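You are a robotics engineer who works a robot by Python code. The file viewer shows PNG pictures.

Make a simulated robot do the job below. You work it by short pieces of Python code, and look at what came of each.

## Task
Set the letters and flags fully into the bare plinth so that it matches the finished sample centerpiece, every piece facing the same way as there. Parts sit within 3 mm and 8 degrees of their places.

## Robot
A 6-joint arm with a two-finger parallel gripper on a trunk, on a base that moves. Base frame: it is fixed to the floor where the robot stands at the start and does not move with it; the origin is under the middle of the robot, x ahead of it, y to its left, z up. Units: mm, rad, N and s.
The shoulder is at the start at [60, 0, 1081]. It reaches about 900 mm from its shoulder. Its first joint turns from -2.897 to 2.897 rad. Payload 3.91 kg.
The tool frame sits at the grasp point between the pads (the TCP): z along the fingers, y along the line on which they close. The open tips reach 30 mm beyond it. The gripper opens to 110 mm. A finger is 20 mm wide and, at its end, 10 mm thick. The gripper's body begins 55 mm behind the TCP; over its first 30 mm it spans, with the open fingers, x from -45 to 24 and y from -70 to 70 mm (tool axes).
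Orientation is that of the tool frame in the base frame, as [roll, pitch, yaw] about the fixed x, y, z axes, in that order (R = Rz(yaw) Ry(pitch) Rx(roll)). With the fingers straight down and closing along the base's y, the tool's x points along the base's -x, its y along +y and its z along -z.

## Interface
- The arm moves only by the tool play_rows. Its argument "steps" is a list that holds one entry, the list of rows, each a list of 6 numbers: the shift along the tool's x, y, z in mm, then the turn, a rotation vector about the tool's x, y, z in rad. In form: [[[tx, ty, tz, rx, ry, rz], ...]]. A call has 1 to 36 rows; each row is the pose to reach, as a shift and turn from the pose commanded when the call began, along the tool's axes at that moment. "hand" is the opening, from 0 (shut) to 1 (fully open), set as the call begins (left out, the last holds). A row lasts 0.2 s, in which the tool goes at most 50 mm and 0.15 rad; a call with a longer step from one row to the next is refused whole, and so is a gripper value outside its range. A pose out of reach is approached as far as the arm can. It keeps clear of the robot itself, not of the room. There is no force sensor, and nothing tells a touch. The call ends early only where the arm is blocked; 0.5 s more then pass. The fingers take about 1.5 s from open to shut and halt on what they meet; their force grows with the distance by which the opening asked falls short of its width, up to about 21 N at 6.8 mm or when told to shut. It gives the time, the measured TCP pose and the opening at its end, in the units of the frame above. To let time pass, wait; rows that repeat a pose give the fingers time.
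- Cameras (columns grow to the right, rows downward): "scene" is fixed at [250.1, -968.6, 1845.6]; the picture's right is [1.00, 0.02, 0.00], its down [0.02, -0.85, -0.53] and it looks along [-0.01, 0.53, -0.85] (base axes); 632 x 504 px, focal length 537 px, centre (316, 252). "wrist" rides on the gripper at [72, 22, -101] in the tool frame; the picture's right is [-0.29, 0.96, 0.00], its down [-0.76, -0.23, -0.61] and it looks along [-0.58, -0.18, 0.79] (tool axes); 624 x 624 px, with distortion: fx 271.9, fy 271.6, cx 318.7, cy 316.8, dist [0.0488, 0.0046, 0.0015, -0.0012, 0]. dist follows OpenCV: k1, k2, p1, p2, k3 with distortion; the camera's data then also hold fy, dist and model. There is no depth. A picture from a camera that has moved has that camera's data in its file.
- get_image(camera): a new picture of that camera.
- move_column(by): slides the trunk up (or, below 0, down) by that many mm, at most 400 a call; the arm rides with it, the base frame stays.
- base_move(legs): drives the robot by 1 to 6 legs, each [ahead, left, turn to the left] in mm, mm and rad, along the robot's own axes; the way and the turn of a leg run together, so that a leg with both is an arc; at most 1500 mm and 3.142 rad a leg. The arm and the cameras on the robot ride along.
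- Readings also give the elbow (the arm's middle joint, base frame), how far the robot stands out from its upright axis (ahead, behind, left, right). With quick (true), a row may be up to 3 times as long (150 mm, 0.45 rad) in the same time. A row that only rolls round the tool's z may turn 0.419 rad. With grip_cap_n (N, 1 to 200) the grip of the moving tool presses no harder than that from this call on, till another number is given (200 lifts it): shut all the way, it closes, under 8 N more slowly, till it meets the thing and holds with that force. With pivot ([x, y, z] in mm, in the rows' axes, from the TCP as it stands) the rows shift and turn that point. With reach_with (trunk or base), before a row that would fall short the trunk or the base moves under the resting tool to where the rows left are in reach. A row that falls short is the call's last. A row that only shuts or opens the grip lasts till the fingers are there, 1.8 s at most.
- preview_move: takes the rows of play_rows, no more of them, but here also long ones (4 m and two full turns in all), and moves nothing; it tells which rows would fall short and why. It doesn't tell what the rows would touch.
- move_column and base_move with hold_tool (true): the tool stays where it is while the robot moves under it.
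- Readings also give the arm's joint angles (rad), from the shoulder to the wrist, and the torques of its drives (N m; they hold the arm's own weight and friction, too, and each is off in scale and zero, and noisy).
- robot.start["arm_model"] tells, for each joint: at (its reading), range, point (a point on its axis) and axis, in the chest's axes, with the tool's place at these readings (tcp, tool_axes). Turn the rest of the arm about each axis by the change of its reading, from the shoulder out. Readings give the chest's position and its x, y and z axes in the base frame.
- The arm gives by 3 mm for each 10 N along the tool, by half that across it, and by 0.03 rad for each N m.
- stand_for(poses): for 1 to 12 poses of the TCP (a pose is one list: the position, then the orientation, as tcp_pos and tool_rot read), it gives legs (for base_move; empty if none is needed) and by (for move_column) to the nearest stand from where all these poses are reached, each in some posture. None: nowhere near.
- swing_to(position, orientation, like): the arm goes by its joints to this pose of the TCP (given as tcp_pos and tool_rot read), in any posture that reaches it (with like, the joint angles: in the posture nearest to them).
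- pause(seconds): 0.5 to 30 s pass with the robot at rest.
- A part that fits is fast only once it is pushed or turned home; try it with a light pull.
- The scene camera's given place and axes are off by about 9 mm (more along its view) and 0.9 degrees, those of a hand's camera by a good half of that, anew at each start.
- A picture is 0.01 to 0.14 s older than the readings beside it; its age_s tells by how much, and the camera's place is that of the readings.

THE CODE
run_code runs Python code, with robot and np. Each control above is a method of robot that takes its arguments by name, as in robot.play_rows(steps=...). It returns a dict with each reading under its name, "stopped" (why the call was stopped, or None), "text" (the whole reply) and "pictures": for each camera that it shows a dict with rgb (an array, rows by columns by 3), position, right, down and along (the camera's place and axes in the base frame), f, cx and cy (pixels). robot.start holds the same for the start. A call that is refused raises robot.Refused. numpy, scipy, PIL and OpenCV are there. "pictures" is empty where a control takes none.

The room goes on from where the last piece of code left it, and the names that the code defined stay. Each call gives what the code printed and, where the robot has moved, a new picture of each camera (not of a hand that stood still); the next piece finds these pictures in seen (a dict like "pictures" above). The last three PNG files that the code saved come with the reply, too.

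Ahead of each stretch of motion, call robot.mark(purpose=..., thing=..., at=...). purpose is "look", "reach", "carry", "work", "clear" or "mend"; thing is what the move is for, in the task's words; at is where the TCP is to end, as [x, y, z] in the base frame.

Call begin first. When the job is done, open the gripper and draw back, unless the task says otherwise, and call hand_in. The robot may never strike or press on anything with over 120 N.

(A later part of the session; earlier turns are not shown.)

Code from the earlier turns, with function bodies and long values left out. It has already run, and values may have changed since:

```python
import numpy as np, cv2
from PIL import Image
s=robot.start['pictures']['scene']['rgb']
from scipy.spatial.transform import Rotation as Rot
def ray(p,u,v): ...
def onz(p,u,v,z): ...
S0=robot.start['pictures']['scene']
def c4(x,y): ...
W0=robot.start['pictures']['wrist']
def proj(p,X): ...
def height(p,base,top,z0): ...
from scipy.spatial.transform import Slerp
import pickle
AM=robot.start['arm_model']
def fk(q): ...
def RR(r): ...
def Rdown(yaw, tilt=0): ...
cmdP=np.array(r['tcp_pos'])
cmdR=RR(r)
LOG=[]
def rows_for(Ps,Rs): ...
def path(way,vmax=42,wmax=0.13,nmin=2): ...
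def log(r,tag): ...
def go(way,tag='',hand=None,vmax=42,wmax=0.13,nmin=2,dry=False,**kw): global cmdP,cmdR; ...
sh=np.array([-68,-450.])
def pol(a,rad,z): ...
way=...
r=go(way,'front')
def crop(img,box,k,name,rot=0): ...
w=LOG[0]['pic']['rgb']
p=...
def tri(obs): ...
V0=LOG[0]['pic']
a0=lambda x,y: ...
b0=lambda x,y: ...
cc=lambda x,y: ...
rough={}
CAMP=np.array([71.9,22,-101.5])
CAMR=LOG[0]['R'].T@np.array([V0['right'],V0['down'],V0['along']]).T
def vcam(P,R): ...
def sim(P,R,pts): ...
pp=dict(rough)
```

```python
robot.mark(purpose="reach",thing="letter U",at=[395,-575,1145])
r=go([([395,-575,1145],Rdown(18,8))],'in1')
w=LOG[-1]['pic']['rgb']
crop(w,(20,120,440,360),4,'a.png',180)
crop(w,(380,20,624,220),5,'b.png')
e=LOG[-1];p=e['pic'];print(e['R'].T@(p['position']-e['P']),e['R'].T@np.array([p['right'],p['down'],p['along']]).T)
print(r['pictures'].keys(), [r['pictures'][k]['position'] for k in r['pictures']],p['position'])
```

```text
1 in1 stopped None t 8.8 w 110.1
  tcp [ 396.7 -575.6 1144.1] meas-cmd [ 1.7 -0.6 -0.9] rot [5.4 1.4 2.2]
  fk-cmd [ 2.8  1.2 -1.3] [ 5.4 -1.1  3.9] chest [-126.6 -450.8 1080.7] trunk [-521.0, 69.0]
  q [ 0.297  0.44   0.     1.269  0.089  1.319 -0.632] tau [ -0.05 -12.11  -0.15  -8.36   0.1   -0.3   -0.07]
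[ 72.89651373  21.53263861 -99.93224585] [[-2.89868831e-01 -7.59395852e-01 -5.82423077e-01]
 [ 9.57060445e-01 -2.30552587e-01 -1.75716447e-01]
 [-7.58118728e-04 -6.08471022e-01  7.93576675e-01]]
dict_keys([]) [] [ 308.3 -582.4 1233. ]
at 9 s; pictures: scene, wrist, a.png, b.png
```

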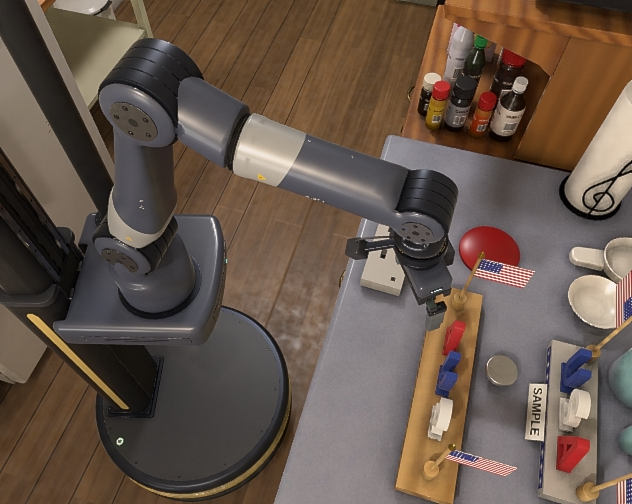

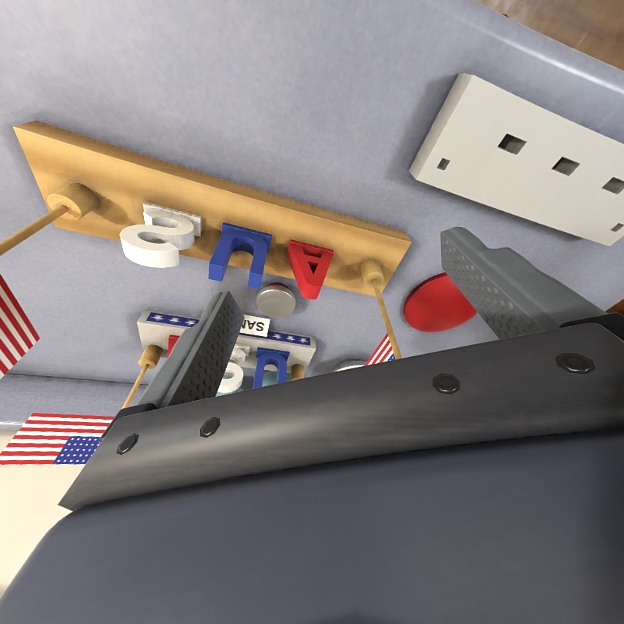

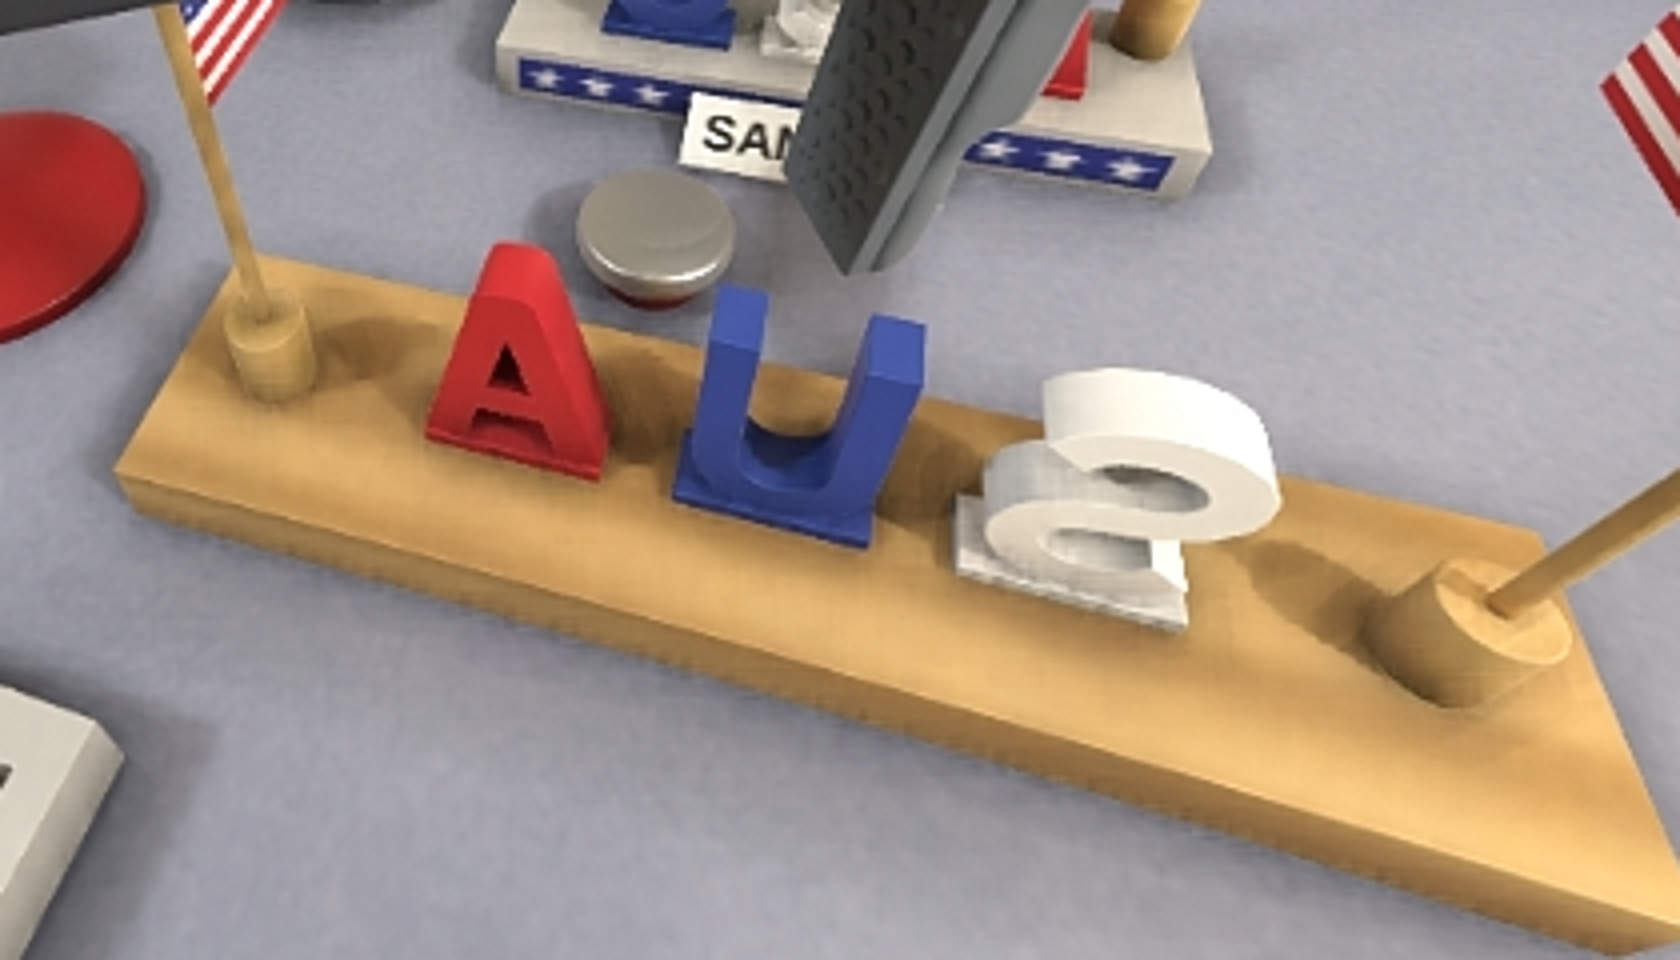

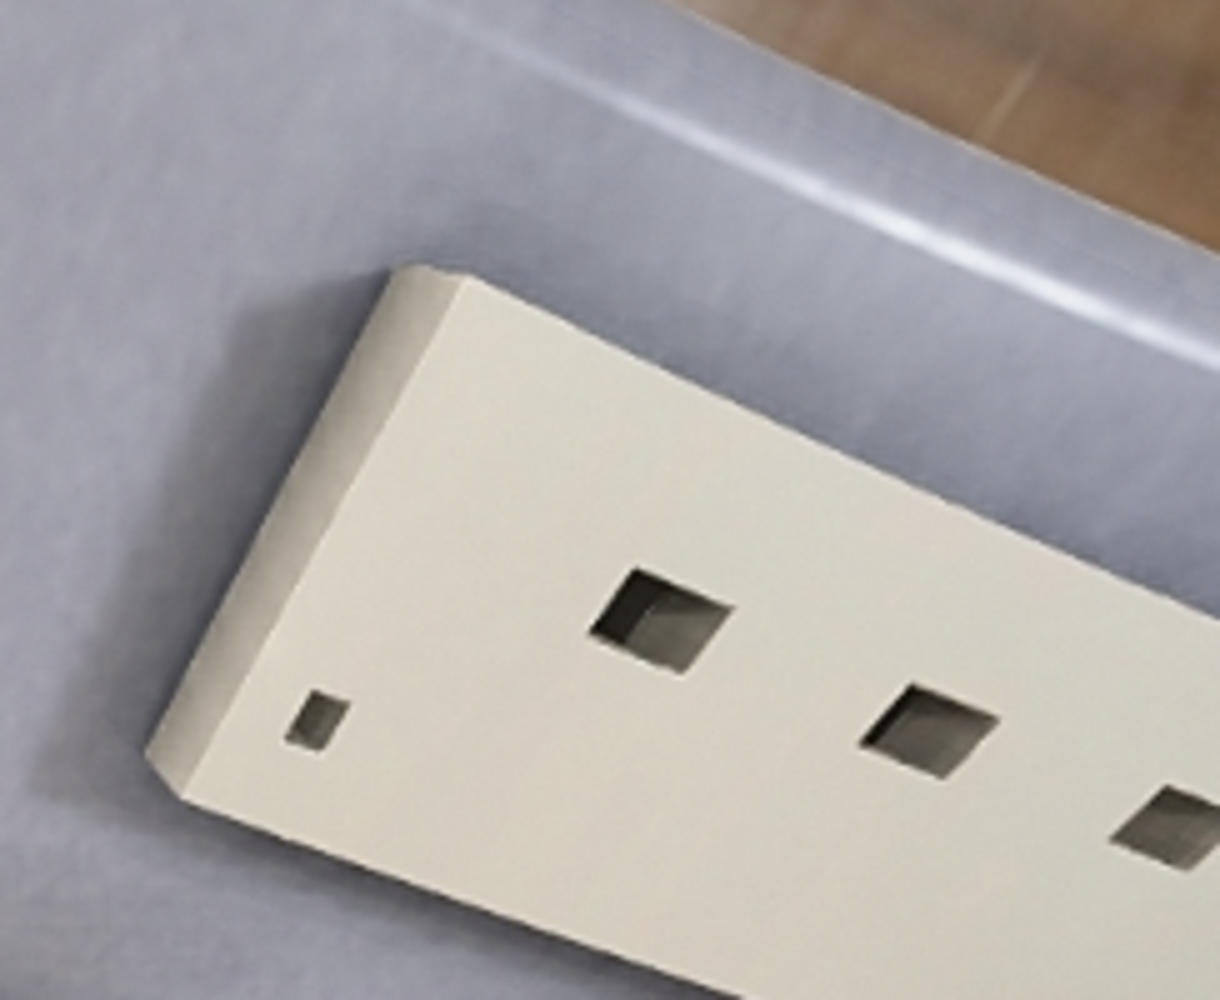

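```python
from scipy.optimize import least_squares
V1=LOG[1]['pic']
a1=lambda x,y:(440-x/4-.5,360-y/4-.5)
b1=lambda x,y:(380+x/5-.5,20+y/5-.5)
OB={'h2':{'s':c4(212,516),0:b0(162,738),1:b1(317,720)},'h1':{'s':c4(315,158),0:b0(1323,468)},
's3':{'s':c4(174,415),0:b0(415,527),1:b1(660,621)},'s2':{'s':c4(206,312),0:b0(757,441),1:b1(929,731)},'s1':{'s':c4(236,215),0:b0(1135,342)},
's3a':{0:b0(361,511),1:b1(637,567)},'s3b':{0:b0(476,482),1:b1(736,606)},'s3c':{0:b0(465,543),1:b1(681,675)},'s3d':{0:b0(354,571),1:b1(587,634)},
's1a':{0:b0(1081,326),1:b1(1168,785)},'s1c':{0:b0(1181,361),1:b1(1188,871)},'s1d':{0:b0(1048,397),1:b1(1109,838)},
'pld':{'s':c4(85,513),0:b0(78,445),1:b1(469,275)},'plc':{'s':c4(243,556),0:b0(88,836),1:b1(183,797)},'plb':{'s':c4(357,145),0:b0(1355,555),1:(610,245.5)},
'rka':{'s':c4(386,537),0:a0(108,797),1:a1(114,469)},'rkb':{'s':c4(571,580),0:a0(112,565)},'rkd':{'s':c4(221,1350),0:a0(1360,540),1:(12.5,126)},
'k1':{'s':c4(480,590),0:a0(205,585),1:a1(262,316)},'k2':{'s':c4(366,1275),0:a0(1190,392),1:a1(1500,607)},
'Ul':{'s':cc(443,358),0:a0(654,372),1:a1(739,318)},'Ur':{'s':cc(603,385),0:a0(780,352),1:a1(897,350)},
'Ult1':{0:a0(640,393),1:a1(712,345)},'Ult2':{0:a0(684,387),1:a1(761,352)},'Urt1':{0:a0(766,374),1:a1(868,374)},'Urt2':{0:a0(810,367),1:a1(924,384)},'Urt3':{0:a0(790,331),1:a1(926,325)},
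'Ubl':{0:a0(636,578),1:a1(672,494)},'Ubr':{0:a0(801,548),1:a1(871,541)},
'Abl':{0:a0(397,626),1:a1(425,432)},'Abr':{0:a0(570,592),1:a1(602,472)},'Sbl':{0:a0(862,533),1:a1(953,568)},'Sbr':{0:a0(1030,503),1:a1(1188,621)},'Atop':{'s':cc(200,320),0:a0(452,405),1:a1(513,270)}}
def pert(p,d):
    C=np.array([p['right'],p['down'],p['along']]).T;q=dict(p)
    C2=C@Rot.from_rotvec(d[3:]).as_matrix()
    q.update(position=p['position']+C@d[:3],right=C2[:,0],down=C2[:,1],along=C2[:,2]);return q
cams0={'s':S0,0:V0,1:V1};names=list(OB)
X0=np.array([tri([(cams0[v],q) for v,q in OB[k].items()])[0] for k in names])
sg=np.array([1,1,1,.002,.002,.002])
def res(x):
    he,sc=x[:6],x[6:12];cams={'s':pert(S0,sc),0:pert(pert(V0,x[12:18]),he),1:pert(pert(V1,x[18:24]),he)}
    X=x[24:].reshape(-1,3);o=[he/[4,4,4,.008,.008,.008],sc/[7,7,12,.012,.012,.012],x[12:18]/sg,x[18:24]/sg]
    for k,P in zip(names,X):
        for v,q in OB[k].items(): o.append((proj(cams[v],P)[0]-q)/.5)
    D=dict(zip(names,X))
    for g in (['h2','h1','s1','s2','s3','pld','plc','plb','s3a','s3b','s3c','s3d','s1a','s1c','s1d'],['rka','rkb','rkd'],['k1','k2']):
        z=np.array([D[k][2] for k in g]);o.append((z-z.mean())/.2)
    return np.concatenate(o)
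sol=least_squares(res,np.r_[np.zeros(24),X0.ravel()],loss='soft_l1',x_scale='jac')
x=sol.x;print(sol.cost,x[:24].reshape(4,6).round(4))
D=dict(zip(names,x[24:].reshape(-1,3)))
for k in D: print(k,D[k].round(1))
he0=x[:6].copy();sc0=x[6:12].copy()
c=pert(dict(V0,position=CAMP,right=CAMR[:,0],down=CAMR[:,1],along=CAMR[:,2]),he0)
print(proj(c,[[10,-55,30],[-10,-55,30],[10,55,30],[-10,55,30]]))
c=dict(V0,position=CAMP,right=CAMR[:,0],down=CAMR[:,1],along=CAMR[:,2])
print(proj(c,[[10,-55,30],[-10,-55,30],[10,55,30],[-10,55,30]]))
crop(W0['rgb'],(140,280,260,420),8,'a.png');crop(W0['rgb'],(430,215,600,345),8,'b.png')
```

```text
21.036412332697893 [[-5.4496e+00  1.9389e+00  1.7505e+00  1.3900e-02 -6.4000e-03 -9.0000e-04]
 [-4.1620e-01 -2.1386e+00 -3.2437e+00  4.0000e-04  3.5000e-03  2.8000e-03]
 [-5.9420e-01 -7.0130e-01  1.7780e-01  8.0000e-04 -2.0000e-04 -2.0000e-04]
 [ 3.2500e-01  9.3560e-01 -7.5700e-02 -3.0000e-04 -2.0000e-04  1.0000e-04]]
h2 [ 391.2 -451.6  938.8]
h1 [ 460.7 -229.   938.8]
s3 [ 376.2 -393.3  938.8]
s2 [ 395.7 -330.4  938.8]
s1 [ 415.2 -267.4  938.8]
s3a [ 367.7 -402.4  938.8]
s3b [ 374.1 -380.8  938.8]
s3c [ 384.8 -384.3  938.8]
s3d [ 378.  -405.9  938.8]
s1a [ 406.9 -277.   938.8]
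s1c [ 423.7 -258.9  938.8]
s1d [ 416.8 -280.3  938.8]
pld [ 329.2 -450.6  938.8]
plc [ 404.8 -474.1  938.8]
plb [ 484.5 -217.9  938.8]
rka [ 475.6 -460.1  937.5]
rkb [ 561.6 -484.   937.5]
rkd [ 373.5 -827.6  937.5]
k1 [ 508.3 -505.4  968.9]
k2 [ 426.1 -805.   968.9]
Ul [ 472.8 -637.4 1016. ]
Ur [ 462.6 -672.2 1016.6]
Ult1 [ 463.8 -629.4 1017.9]
Ult2 [ 462.5 -640.9 1016.4]
Urt1 [ 457.7 -664.9 1014.2]
Urt2 [ 454.8 -677.  1014.1]
Urt3 [ 470.6 -681.3 1015.1]
Ubl [ 463.1 -625.8  945.9]
Ubr [ 451.9 -679.3  941.1]
Abl [ 484.2 -554.2  944.2]
Abr [ 471.7 -606.9  942.3]
Sbl [ 442.6 -696.8  946.5]
Sbr [ 432.5 -753.6  940.1]
Atop [ 488.  -582.4 1016.5]
[[230.35667538 290.4867056 ]
 [246.38604442 317.89454237]
 [433.94371514 233.76486601]
 [435.76278857 269.63198772]]
[[219.46280774 290.42475278]
 [236.21077988 317.39799288]
 [419.4992797  234.9459577 ]
 [422.156801   270.04942174]]
at 9 s; pictures: a.png, b.png
```

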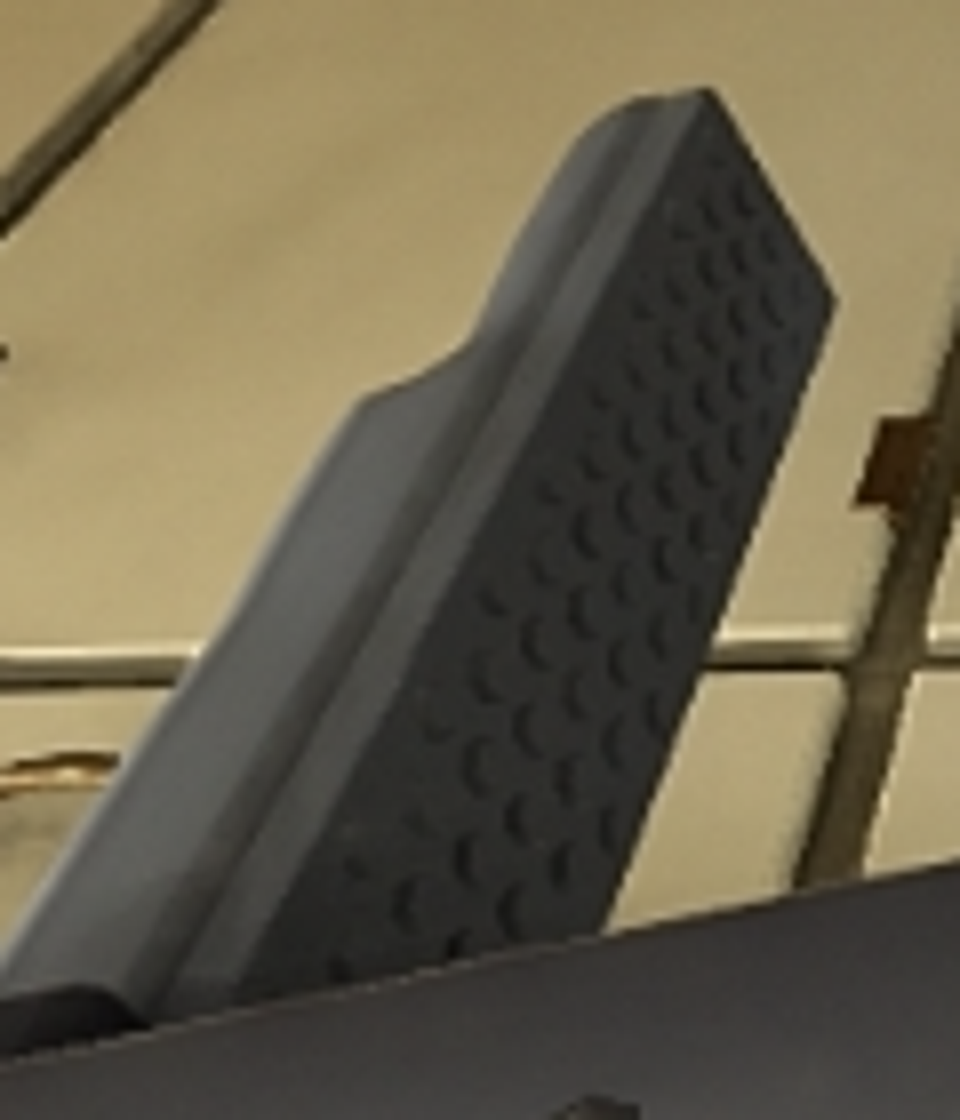

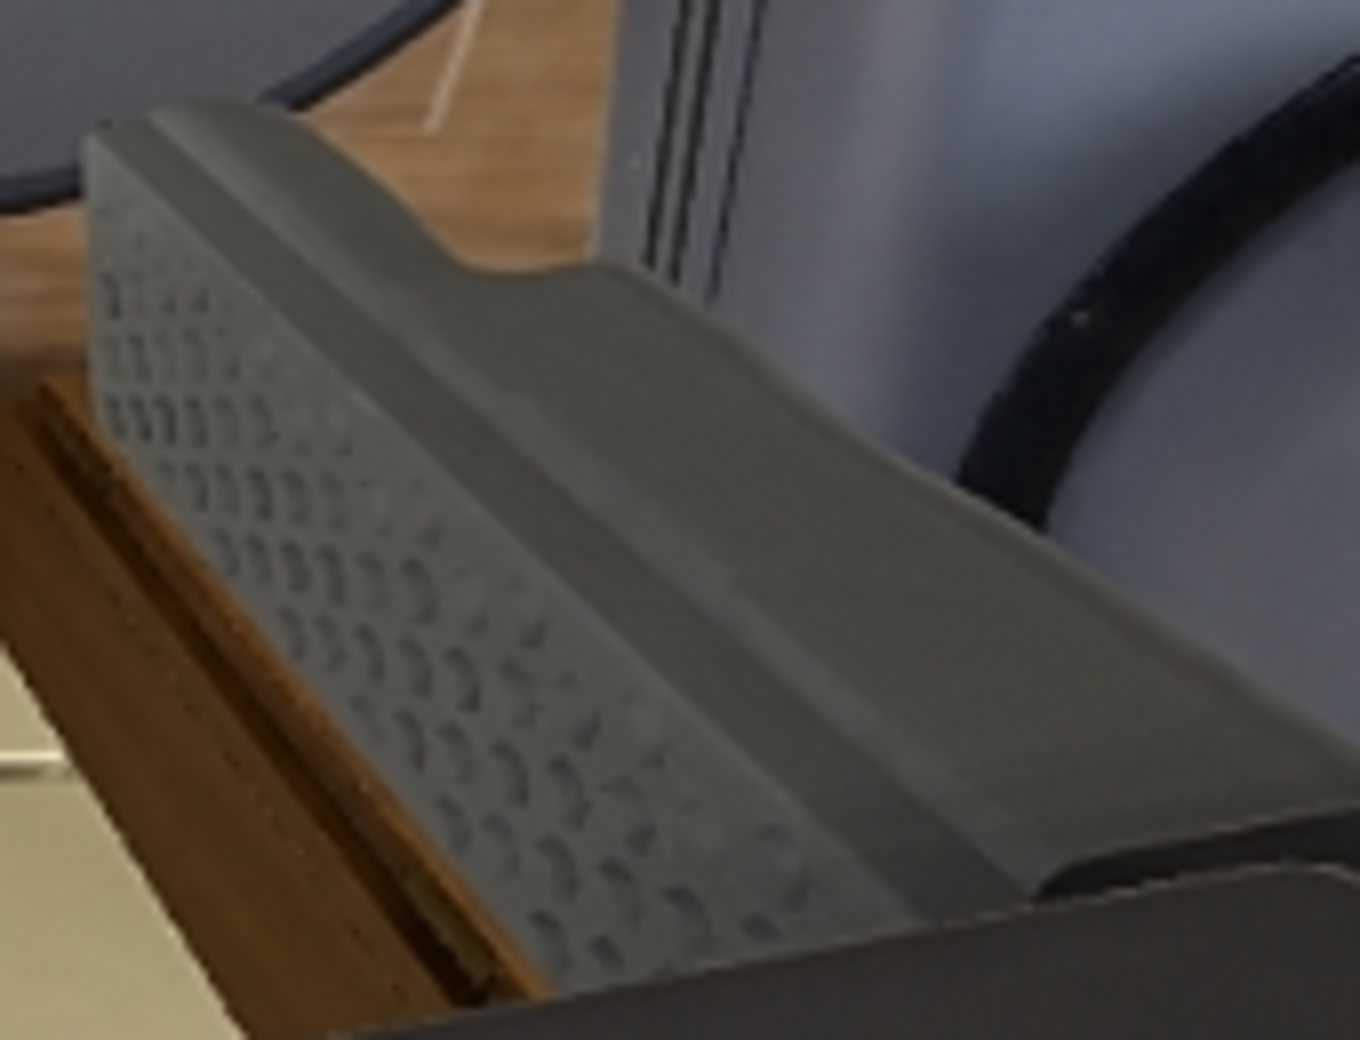

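```python
def E(a): 
    a=np.radians(a);return np.array([np.sin(a),-np.cos(a),0]),np.array([np.cos(a),np.sin(a),0])
e1,e2=E(74.7);Z=np.array([0,0,1.])
Uc=np.array([467.7,-654.8,0])
tg=Uc-8*e2+Z*1068-np.array([2.2,0,-1.5])
robot.mark(purpose="reach",thing="letter U",at=[float(v) for v in tg])
r=go([([445,-635,1115],Rdown(58,2)),(tg,Rdown(74.7))],'aboveU',hand=0.42)
w=LOG[-1]['pic']['rgb']
crop(w,(200,0,560,380),3,'a.png')
e=LOG[-1];p=e['pic'];print(e['R'].T@(p['position']-e['P']),e['R'].T@np.array([p['right'],p['down'],p['along']]).T)
```

```text
2 aboveU stopped None t 11.7 w 46.0
  tcp [ 464.2 -663.5 1067.1] meas-cmd [ 0.8 -1.  -2.4] rot [-0.3  2.8 -3.2]
  fk-cmd [ 1.7  2.2 -0.4] [ 1.5 -0.5 -0. ] chest [-125.9 -451.3 1081.7] trunk [-521.0, 69.0]
  q [ 0.377  0.812  0.     0.908  0.002  1.421 -1.681] tau [ -0.27 -18.11   0.19  -7.61  -0.09  -0.23  -0.04]
[  70.56148657   21.63016771 -101.27375009] [[-0.29074507 -0.75821968 -0.58360652]
 [ 0.95682499 -0.22955244 -0.17838337]
 [ 0.00128997 -0.61025572  0.79225697]]
at 12 s; pictures: scene, wrist, a.png
```

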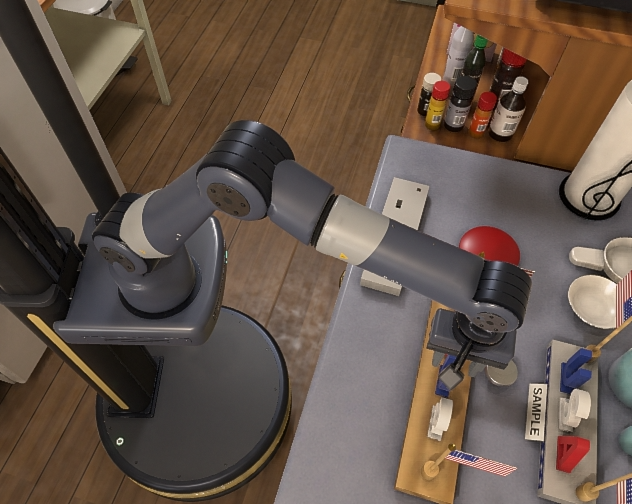

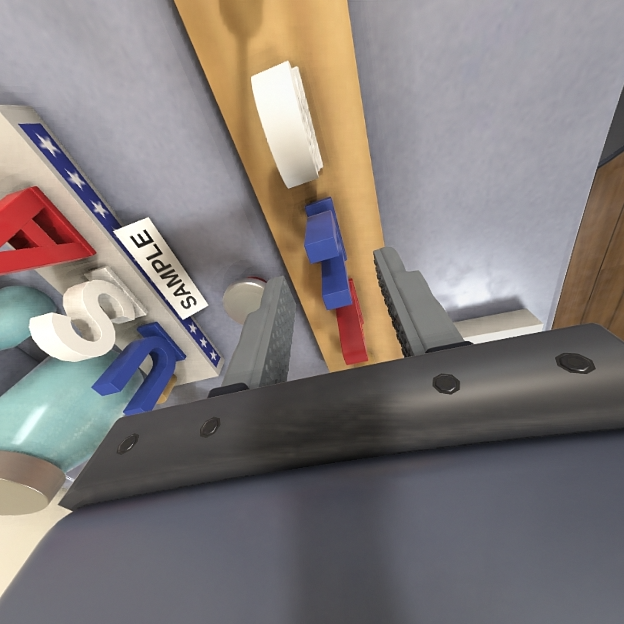

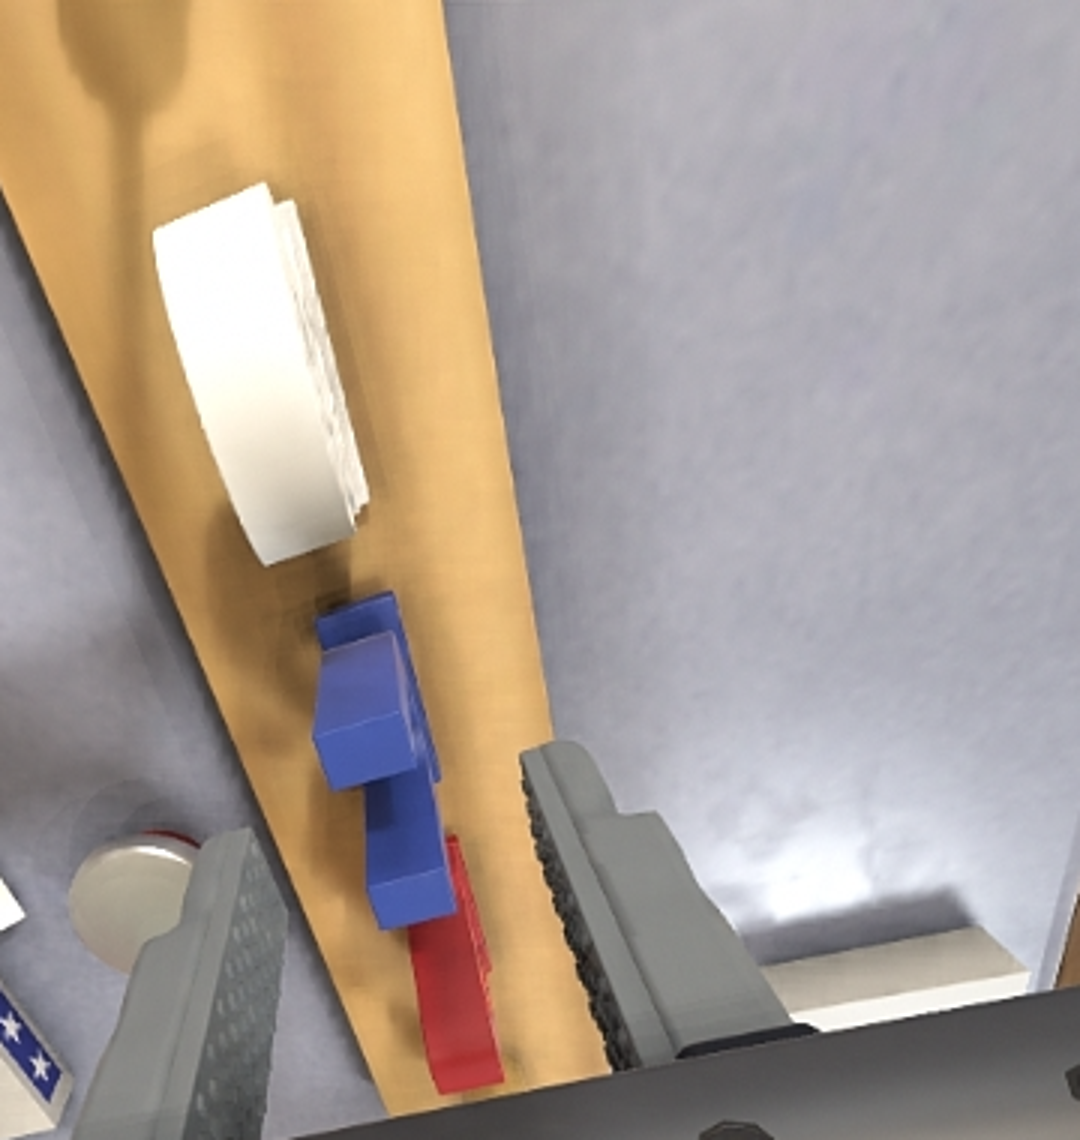

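```python
from scipy.ndimage import map_coordinates, gaussian_filter
def camR(p): 
    U,_,Vt=np.linalg.svd(np.array([p['right'],p['down'],p['along']]).T);return U@Vt
_E=[dict(P=np.array(robot.start['tcp_pos']),R=RR(robot.start),pic=W0)]+LOG
CAMR=Rot.from_matrix([e['R'].T@camR(e['pic']) for e in _E]).mean().as_matrix();CAMP=np.array([72,22,-101.1])
def toolread(e):
    R=camR(e['pic'])@CAMR.T;return e['pic']['position']-R@CAMP,R
PAR={};PRI={}
def addp(n,v,s,m=None):
    PAR[n]=np.atleast_1d(np.array(v,float)).copy();PRI[n]=(PAR[n].copy() if m is None else np.array(m,float)*np.ones(len(PAR[n])),np.ones(len(PAR[n]))*s)
addp('he',he0,np.array([4,4,4,.008,.008,.008]),0);addp('sc',sc0,np.array([7,7,12,.012,.012,.012]),0)
addp('pl',[406.9,-334.2,938.8,np.radians(72.75)],np.array([9,9,9,.1]))
addp('pld',[39.5,134,-11.8,66,5.6,11.3,19.5,116.6,4.2],3)
addp('rk',[467.5,-655.5,937.5,np.radians(74.5)],np.array([9,9,9,.1]));addp('rkd',[44.7,190.7],3)
addp('ld',[9,27.5,5,8,24.2,12,78.5],np.array([2,2,2,2,2,2,3]))
addp('fg',[1,10,30],np.array([2,.7,1.]))
addp('kd',[12,31.4,3],np.array([2,3,1]))
ps=np.array([4,4,.3,.004,.004,.03])
for n,b in {'U':0,'A':75,'S':-75,'F1':155,'F2':-155}.items(): addp(n+'r',[0,b,0,0,0,0],ps)
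def Rz(a): c,s=np.cos(a),np.sin(a);return np.array([[c,-s,0],[s,c,0],[0,0,1]])
def rv(v):
    t=np.sqrt(v@v)
    if t<1e-12: return np.eye(3)
    k=v/t;K=np.array([[0,-k[2],k[1]],[k[2],0,-k[0]],[-k[1],k[0],0]]);return np.eye(3)+np.sin(t)*K+(1-np.cos(t))*K@K
def frame(v): return v[:3],Rz(v[3]-np.pi/2)
def comp(F,v): return F[0]+F[1]@v[:3],F[1]@rv(v[3:6])
VIEWS={}
def tool(G,v):
    V=VIEWS[v];d=G['v%s'%v];return V['P']+d[:3],rv(d[3:])@V['R']
def cam(G,v):
    V=VIEWS[v]
    if V['scene']: return pert(V['pic'],G['sc'])
    P,R=tool(G,v);C=R@CAMR;h=G['he'];C2=C@rv(h[3:]);d=dict(V['pic']);d.update(position=P+R@CAMP+C@h[:3],right=C2[:,0],down=C2[:,1],along=C2[:,2]);return d
HR=np.array([[0,-1,0],[-1,0,0],[0,0,-1.]])  # piece axes in tool frame for camera looking along +b
def pose(G,v,n):
    st=VIEWS[v]['st'].get(n)
    if st is None: return None
    if st=='r': return comp(frame(G['rk']),G[n+'r'])
    if st[0]=='p': return comp(frame(G['pl']),G[n+st])
    P,R=tool(G,v);h=G[n+st];return P+R@h[:3],R@rv(h[3:])@HR
def rect(o,n,F,a,b,ha,hb,z):
    c=np.array([[a-ha,b-hb,z],[a+ha,b-hb,z],[a+ha,b+hb,z],[a-ha,b+hb,z]])@F[1].T+F[0]
    for i in range(4): o[n+str(i)]=(c[i],c[(i+1)%4])
def seg(o,n,F,p,q): o[n]=(F[0]+F[1]@np.array(p,float),F[0]+F[1]@np.array(q,float))
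def cyl(o,n,F,C,rad,z0,z1):
    c=F[1].T@(C-F[0]);d=np.hypot(c[0],c[1]);a=np.arctan2(c[1],c[0]);h=np.arccos(min(1,rad/d))
    for s_,k in((1,'l'),(-1,'r')):
        x,y=rad*np.cos(a+s_*h),rad*np.sin(a+s_*h);seg(o,n+k,F,(x,y,z0),(x,y,z1))
def ring(o,n,F,rad,z,m=16):
    rr=rad*(1+0.5*(1/np.cos(np.pi/m)-1));a=np.arange(m+1)*2*np.pi/m
    c=np.c_[rr*np.cos(a),rr*np.sin(a),np.full(m+1,z)]@F[1].T+F[0]
    for i in range(m): o[n+'%d'%i]=(c[i],c[i+1])
def model(G,v,boxes=False):
    o={};B=[];V=VIEWS[v];c=cam(G,v)
    F=frame(G['pl']);w,l,sa,sp,sw,sl,ha,hb,hs=G['pld']
    rect(o,'pl',F,0,0,w,l,0)
    for i,b in((1,sp),(2,0),(3,-sp)): rect(o,'s%d_'%i,F,sa,b,sw,sl,0)
    for i,b in((1,hb),(2,-hb)): rect(o,'h%d_'%i,F,ha,b,hs,hs,0)
    F=frame(G['rk']);rect(o,'rk',F,0,0,*G['rkd'],0)
    for n in 'UAS':
        F=pose(G,v,n)
        if F is None: continue
        bt,bl,bh,lt,uo,ui,uh=G['ld']
        rect(o,n+'b',F,0,0,bt,bl,bh);rect(o,n+'z',F,0,0,bt,bl,0);B.append((F,(-bt,-bl,0),(bt,bl,bh)))
        if n=='U':
            for s_,k in((1,'L'),(-1,'R')):
                rect(o,'Ut'+k,F,0,s_*(uo+ui)/2,lt,(uo-ui)/2,uh)
                for t in(1,-1):
                    seg(o,'Uo%s%d'%(k,t),F,(t*lt,s_*uo,35),(t*lt,s_*uo,uh));seg(o,'Ui%s%d'%(k,t),F,(t*lt,s_*ui,35),(t*lt,s_*ui,uh))
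                B.append((F,(-lt,min(s_*uo,s_*ui),18),(lt,max(s_*uo,s_*ui),uh)))
            B.append((F,(-lt,-20,0),(lt,20,22)))
        elif n=='S': B.append((F,(-lt,-25,0),(lt,25,70)));B.append((F,(-lt,-18,0),(lt,18,uh)))
        else:
            for k in range(5): hw=27-4*k;B.append((F,(-lt,-hw,0),(lt,hw,uh*(k+1)/5)))
    for n in('F1','F2'):
        F=pose(G,v,n)
        if F is None: continue
        kr,kh,pr=G['kd']
        ring(o,n+'t',F,kr,kh);ring(o,n+'z',F,kr,0);cyl(o,n+'k',F,c['position'],kr,0,kh);cyl(o,n+'p',F,c['position'],pr,kh+3,120)
        B.append((F,kr,kh));B.append((F,(-pr*.7,-pr*.7,kh),(pr*.7,pr*.7,190)))
    if not V['scene']:
        F=tool(G,v);dg,fw,ft=G['fg'];g=V['w']/2+dg
        for s_,k in((1,'P'),(-1,'M')):
            if V['fing']:
                seg(o,'fa'+k,F,(fw,s_*g,ft),(fw,s_*g,-30));seg(o,'fb'+k,F,(-fw,s_*g,ft),(-fw,s_*g,-25));seg(o,'fc'+k,F,(fw,s_*g,ft),(-fw,s_*g,ft))
            B.append((F,(-11,min(s_*(g-1),s_*(g+19)),-60),(12,max(s_*(g-1),s_*(g+19)),31.5),'f'))
    return (o,B,c) if boxes else (o,c)
def occl(X,C,B,skipf=False):
    hid=np.zeros(len(X),bool)
    for b in B:
        if skipf and len(b)==4: continue
        F=b[0];x=(X-F[0])@F[1];d=F[1].T@(C-F[0])-x
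        if np.isscalar(b[1]):
            t=np.linspace(0,60,121)[None,:,None];p=x[:,None]+t*(d/np.linalg.norm(d,axis=1)[:,None])[:,None]
            hid|=((np.hypot(p[...,0],p[...,1])<b[1]-.25)&(p[...,2]>0.05)&(p[...,2]<b[2]-.05)).any(1);continue
        lo=np.array(b[1])+.03;hi=np.array(b[2])-.03;d=np.where(abs(d)<1e-9,1e-9,d)
        t0=(lo-x)/d;t1=(hi-x)/d;a=np.minimum(t0,t1).max(1);z=np.maximum(t0,t1).min(1)
        hid|=(a<z)&(z>0)&(a<1)
    return hid
BODY=np.zeros((624,624),np.uint8);cv2.fillPoly(BODY,[np.array([[0,624],[0,585],[55,505],[112,402],[330,366],[555,318],[624,310],[624,624]])],1)
def addview(v,st,fing=False,skip=(),only=None,pic=None,sig=(.5,.001)):
    if pic is not None: VIEWS[v]=dict(scene=True,pic=pic,st=st,skip=skip,only=only)
    else:
        e=LOG[v];P,R=toolread(e);VIEWS[v]=dict(scene=False,pic=e['pic'],P=P,R=R,st=dict(st),w=e['w'],fing=fing,skip=skip,only=only)
        if 'v%s'%v not in PAR: addp('v%s'%v,np.zeros(6),np.array([sig[0]]*3+[sig[1]]*3))
    VIEWS[v]['M']=[]
def measure(v,rng=2.0,thr=7):
    V=VIEWS[v];o,B,c=model(PAR,v,True);img=V['pic']['rgb'].astype(float);H,W=img.shape[:2];M=[]
    ss=np.arange(-rng-1,rng+1.01,.25)
    for n,(p,q) in o.items():
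        if any(n.startswith(k) for k in V['skip']): continue
        if V['only'] is not None and not any(n.startswith(k) for k in V['only']): continue
        t=np.linspace(0,1,400);X=p+t[:,None]*(q-p)
        ok=(X-c['position'])@c['along']>20
        if ok.sum()<2: continue
        t=t[ok];X=X[ok];uv=proj(c,X);ok=(uv[:,0]>5)&(uv[:,0]<W-6)&(uv[:,1]>5)&(uv[:,1]<H-6)
        if ok.sum()<2: continue
        t=t[ok];X=X[ok];uv=uv[ok];s_=np.r_[0,np.cumsum(np.linalg.norm(np.diff(uv,axis=0),axis=1))]
        isring=n[0]=='F' and n[2] in 'tz';m=0 if isring else 1.3
        if s_[-1]<2*m+1: continue
        vis=~occl(X,c['position'],B,n[0]=='f')
        if not V['scene']: vis&=BODY[uv[:,1].astype(int),uv[:,0].astype(int)]==0
        if (~vis).any(): vis&=np.abs(s_[:,None]-s_[~vis][None]).min(1)>1.5
        vis&=(s_>=m)&(s_<=s_[-1]-m)
        ns=max(1,int(round(s_[-1]/max(10,s_[-1]/8))));ed=np.linspace(0,s_[-1],ns+1)
        tg=np.gradient(uv,axis=0);tg/=np.linalg.norm(tg,axis=1)[:,None];nr=np.c_[-tg[:,1],tg[:,0]]
        for i in range(ns):
            k=np.where(vis&(s_>=ed[i])&(s_<=ed[i+1]))[0]
            if len(k)<2 or s_[k[-1]]-s_[k[0]]<1: continue
            ln=s_[k[-1]]-s_[k[0]];k=k[np.linspace(0,len(k)-1,min(len(k),24)).astype(int)]
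            g=uv[k][:,None]+ss[None,:,None]*nr[k][:,None]
            pr=np.stack([map_coordinates(img[...,ch],[g[...,1],g[...,0]],order=1).mean(0) for ch in range(3)],1)
            gr=np.linalg.norm(pr[4:]-pr[:-4],axis=1);sc_=ss[2:-2]
            gw=gr*np.exp(-.5*(sc_/(rng*1.0))**2);j=np.argmax(gw)
            while 0<j<len(gr)-1 and max(gr[j-1],gr[j+1])>gr[j]: j+=1 if gr[j+1]>gr[j-1] else -1
            if j<2 or j>len(gr)-3 or gr[j]<thr: continue
            lo,hi=max(0,j-4),min(len(gr),j+5);w_=np.clip(gr[lo:hi]-.6*gr[j],0,None);off=(w_*sc_[lo:hi]).sum()/w_.sum()
            km=k[len(k)//2];sig=np.sqrt(.15**2+.2**2*3/max(ln,1)+(5/gr[j])**2)
            if V['scene']: sig*=1.5
            M.append((n,t[km],uv[km]+off*nr[km],nr[km],sig))
    V['M']=M;V['Mt']=np.array([m[1] for m in M]);V['Mu']=np.array([m[2] for m in M]);V['Mn']=np.array([m[3] for m in M]);V['Ms']=np.array([m[4] for m in M])
class Trk(dict):
    def __getitem__(s,k): s.used.add(k);return dict.__getitem__(s,k)
def vres(G,v):
    V=VIEWS[v];o,c=model(G,v);out=[]
    if V['M']:
        A=np.array([o[m[0]] for m in V['M']]);X=A[:,0]+V['Mt'][:,None]*(A[:,1]-A[:,0])
        out.append(((proj(c,X)-V['Mu'])*V['Mn']).sum(1)/V['Ms'])
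    for fn,uv,sg_ in V.get('pts',[]): out.append((proj(c,fn(G,v))[0]-uv)/sg_)
    return np.concatenate(out) if out else np.zeros(0)
JC={}
def solve(it=4,views=None,fixed=()):
    global COV,IDX
    IDX={};n=0
    for k in PAR: IDX[k]=np.arange(n,n+len(PAR[k]));n+=len(PAR[k])
    for _ in range(it):
        H=np.zeros((n,n));g=np.zeros(n)
        for k in PAR:
            m,s_=PRI[k];H[IDX[k],IDX[k]]+=1/s_**2;g[IDX[k]]+=(PAR[k]-m)/s_**2
        for v in VIEWS:
            G=Trk(PAR);G.used=set();r0=vres(G,v)
            if not len(r0): continue
            if v not in JC or JC[v][0] is not VIEWS[v]['M'] or JC[v][2].shape[0]!=len(r0):
                cols=[];ids=[]
                for k in G.used:
                    for i in range(len(PAR[k])):
                        PAR[k][i]+=1e-5;cols.append((vres(PAR,v)-r0)/1e-5);PAR[k][i]-=1e-5;ids.append((k,i))
                JC[v]=(VIEWS[v]['M'],ids,np.array(cols).T)
            ids=[IDX[k][i] for k,i in JC[v][1]];J=JC[v][2];w_=1/(1+(r0/1.5)**2)
            H[np.ix_(ids,ids)]+=J.T@(J*w_[:,None]);g[ids]+=J.T@(w_*r0)
        d=-np.linalg.solve(H,g)
        for k in PAR: PAR[k]+=d[IDX[k]]
    COV=np.linalg.inv(H)
def show(keys=None):
    for k in keys or PAR:
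        sd=np.sqrt(np.diag(COV)[IDX[k]]);f=lambda a:' '.join(('%.4f'%x if sd[i]<.03 and abs(x)<4 else '%.2f'%x) for i,x in enumerate(a));print(k,f(PAR[k]),' +-',f(sd))
def overlay(v,box,k,name):
    V=VIEWS[v];o,B,c=model(PAR,v,True);im=np.array(Image.fromarray(V['pic']['rgb']).crop(box).resize(((box[2]-box[0])*k,(box[3]-box[1])*k),Image.BICUBIC))
    f=lambda uv:((uv-np.array(box[:2])+.5)*k-.5)
    for n,(p,q) in o.items():
        X=p+np.linspace(0,1,int(np.linalg.norm(q-p)*1.0)+2)[:,None]*(q-p);X=X[(X-c['position'])@c['along']>20]
        if not len(X): continue
        X=X[~occl(X,c['position'],B,n[0]=='f')]
        if not len(X): continue
        for u in f(proj(c,X)):
            if abs(u).max()<5000: cv2.circle(im,(int(round(u[0])),int(round(u[1]))),1,(0,255,0),-1)
    for m in V['M']: u=f(m[2]);cv2.circle(im,(int(round(u[0])),int(round(u[1]))),2,(255,0,255),-1)
    Image.fromarray(im).save(name)
ST={n:'r' for n in('U','A','S','F1','F2')}
addview('s',dict(ST),pic=S0,skip=('Uz','Az','Sz','F1z','F2z'))
addview(0,ST,True,skip=('Uz','Az','Sz'));addview(1,ST,True,skip=('Uz','Az','Sz'));addview(2,ST,True,skip=('Uz','Az','Sz','fbP'))
import time;t0=time.time()
for rng in(4,3,2,1.5,1.5):
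    for v in VIEWS: measure(v,rng)
    solve()
print(time.time()-t0);show()
for v in VIEWS: r_=vres(PAR,v);print(v,len(r_),np.median(abs(r_)))
overlay(1,(0,60,624,340),3,'a.png');overlay(2,(230,40,450,380),4,'b.png');overlay(0,(130,30,624,350),3,'c.png')
```

```text
32.91830825805664
he -7.22 2.20 4.66 0.0126 0.0023 -0.0004  +- 0.08 0.57 0.74 0.0009 0.0006 0.0005
sc 3.67 3.88 2.75 0.0058 0.0024 -0.0010  +- 2.03 2.10 2.07 0.0019 0.0020 0.0015
pl 409.07 -333.71 938.65 1.2730  +- 0.45 0.67 1.06 0.0009
pld 39.74 134.85 -11.94 65.92 5.43 11.49 19.89 116.94 4.35  +- 0.09 0.32 0.05 0.17 0.03 0.06 0.10 0.30 0.06
rk 470.01 -653.27 938.10 1.3034  +- 0.44 0.37 1.06 0.0009
rkd 44.74 189.16  +- 0.11 0.41
ld 11.07 26.60 1.40 8.91 24.03 11.90 77.66  +- 0.10 0.12 0.25 0.04 0.08 0.06 0.35
fg 0.69 9.87 29.88  +- 0.04 0.0207 0.93
kd 11.81 29.15 2.64  +- 0.05 0.18 0.03
Ur 0.20 -0.14 -0.13 0.0023 0.0005 0.0030  +- 0.11 0.15 0.23 0.0017 0.0018 0.0016
Ar 0.11 75.01 -0.10 0.0004 -0.0002 0.0006  +- 0.16 4.00 0.24 0.0039 0.0040 0.0056
Sr 0.22 -75.92 0.14 0.0004 0.0000 0.0003  +- 0.12 0.23 0.24 0.0039 0.0040 0.0027
F1r -0.00 154.16 0.21 0.0009 -0.0002 -0.0013  +- 0.20 0.37 0.23 0.0020 0.0026 0.0299
F2r 0.43 -154.72 0.20 -0.0009 0.0016 -0.0019  +- 0.16 0.37 0.21 0.0024 0.0023 0.0295
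v0 -0.58 -0.10 -0.63 0.0005 0.0007 0.0008  +- 0.38 0.39 0.35 0.0007 0.0008 0.0006
v1 1.05 0.58 0.40 -0.0010 -0.0012 -0.0005  +- 0.31 0.31 0.31 0.0006 0.0008 0.0006
v2 -0.51 -0.48 0.24 -0.0005 0.0005 -0.0003  +- 0.38 0.41 0.37 0.0009 0.0009 0.0007
s 135 0.30715440024756896
0 195 0.40325709203490323
1 238 0.38990955852441633
2 105 0.35439162439926036
at 12 s; pictures: a.png, b.png, c.png
```

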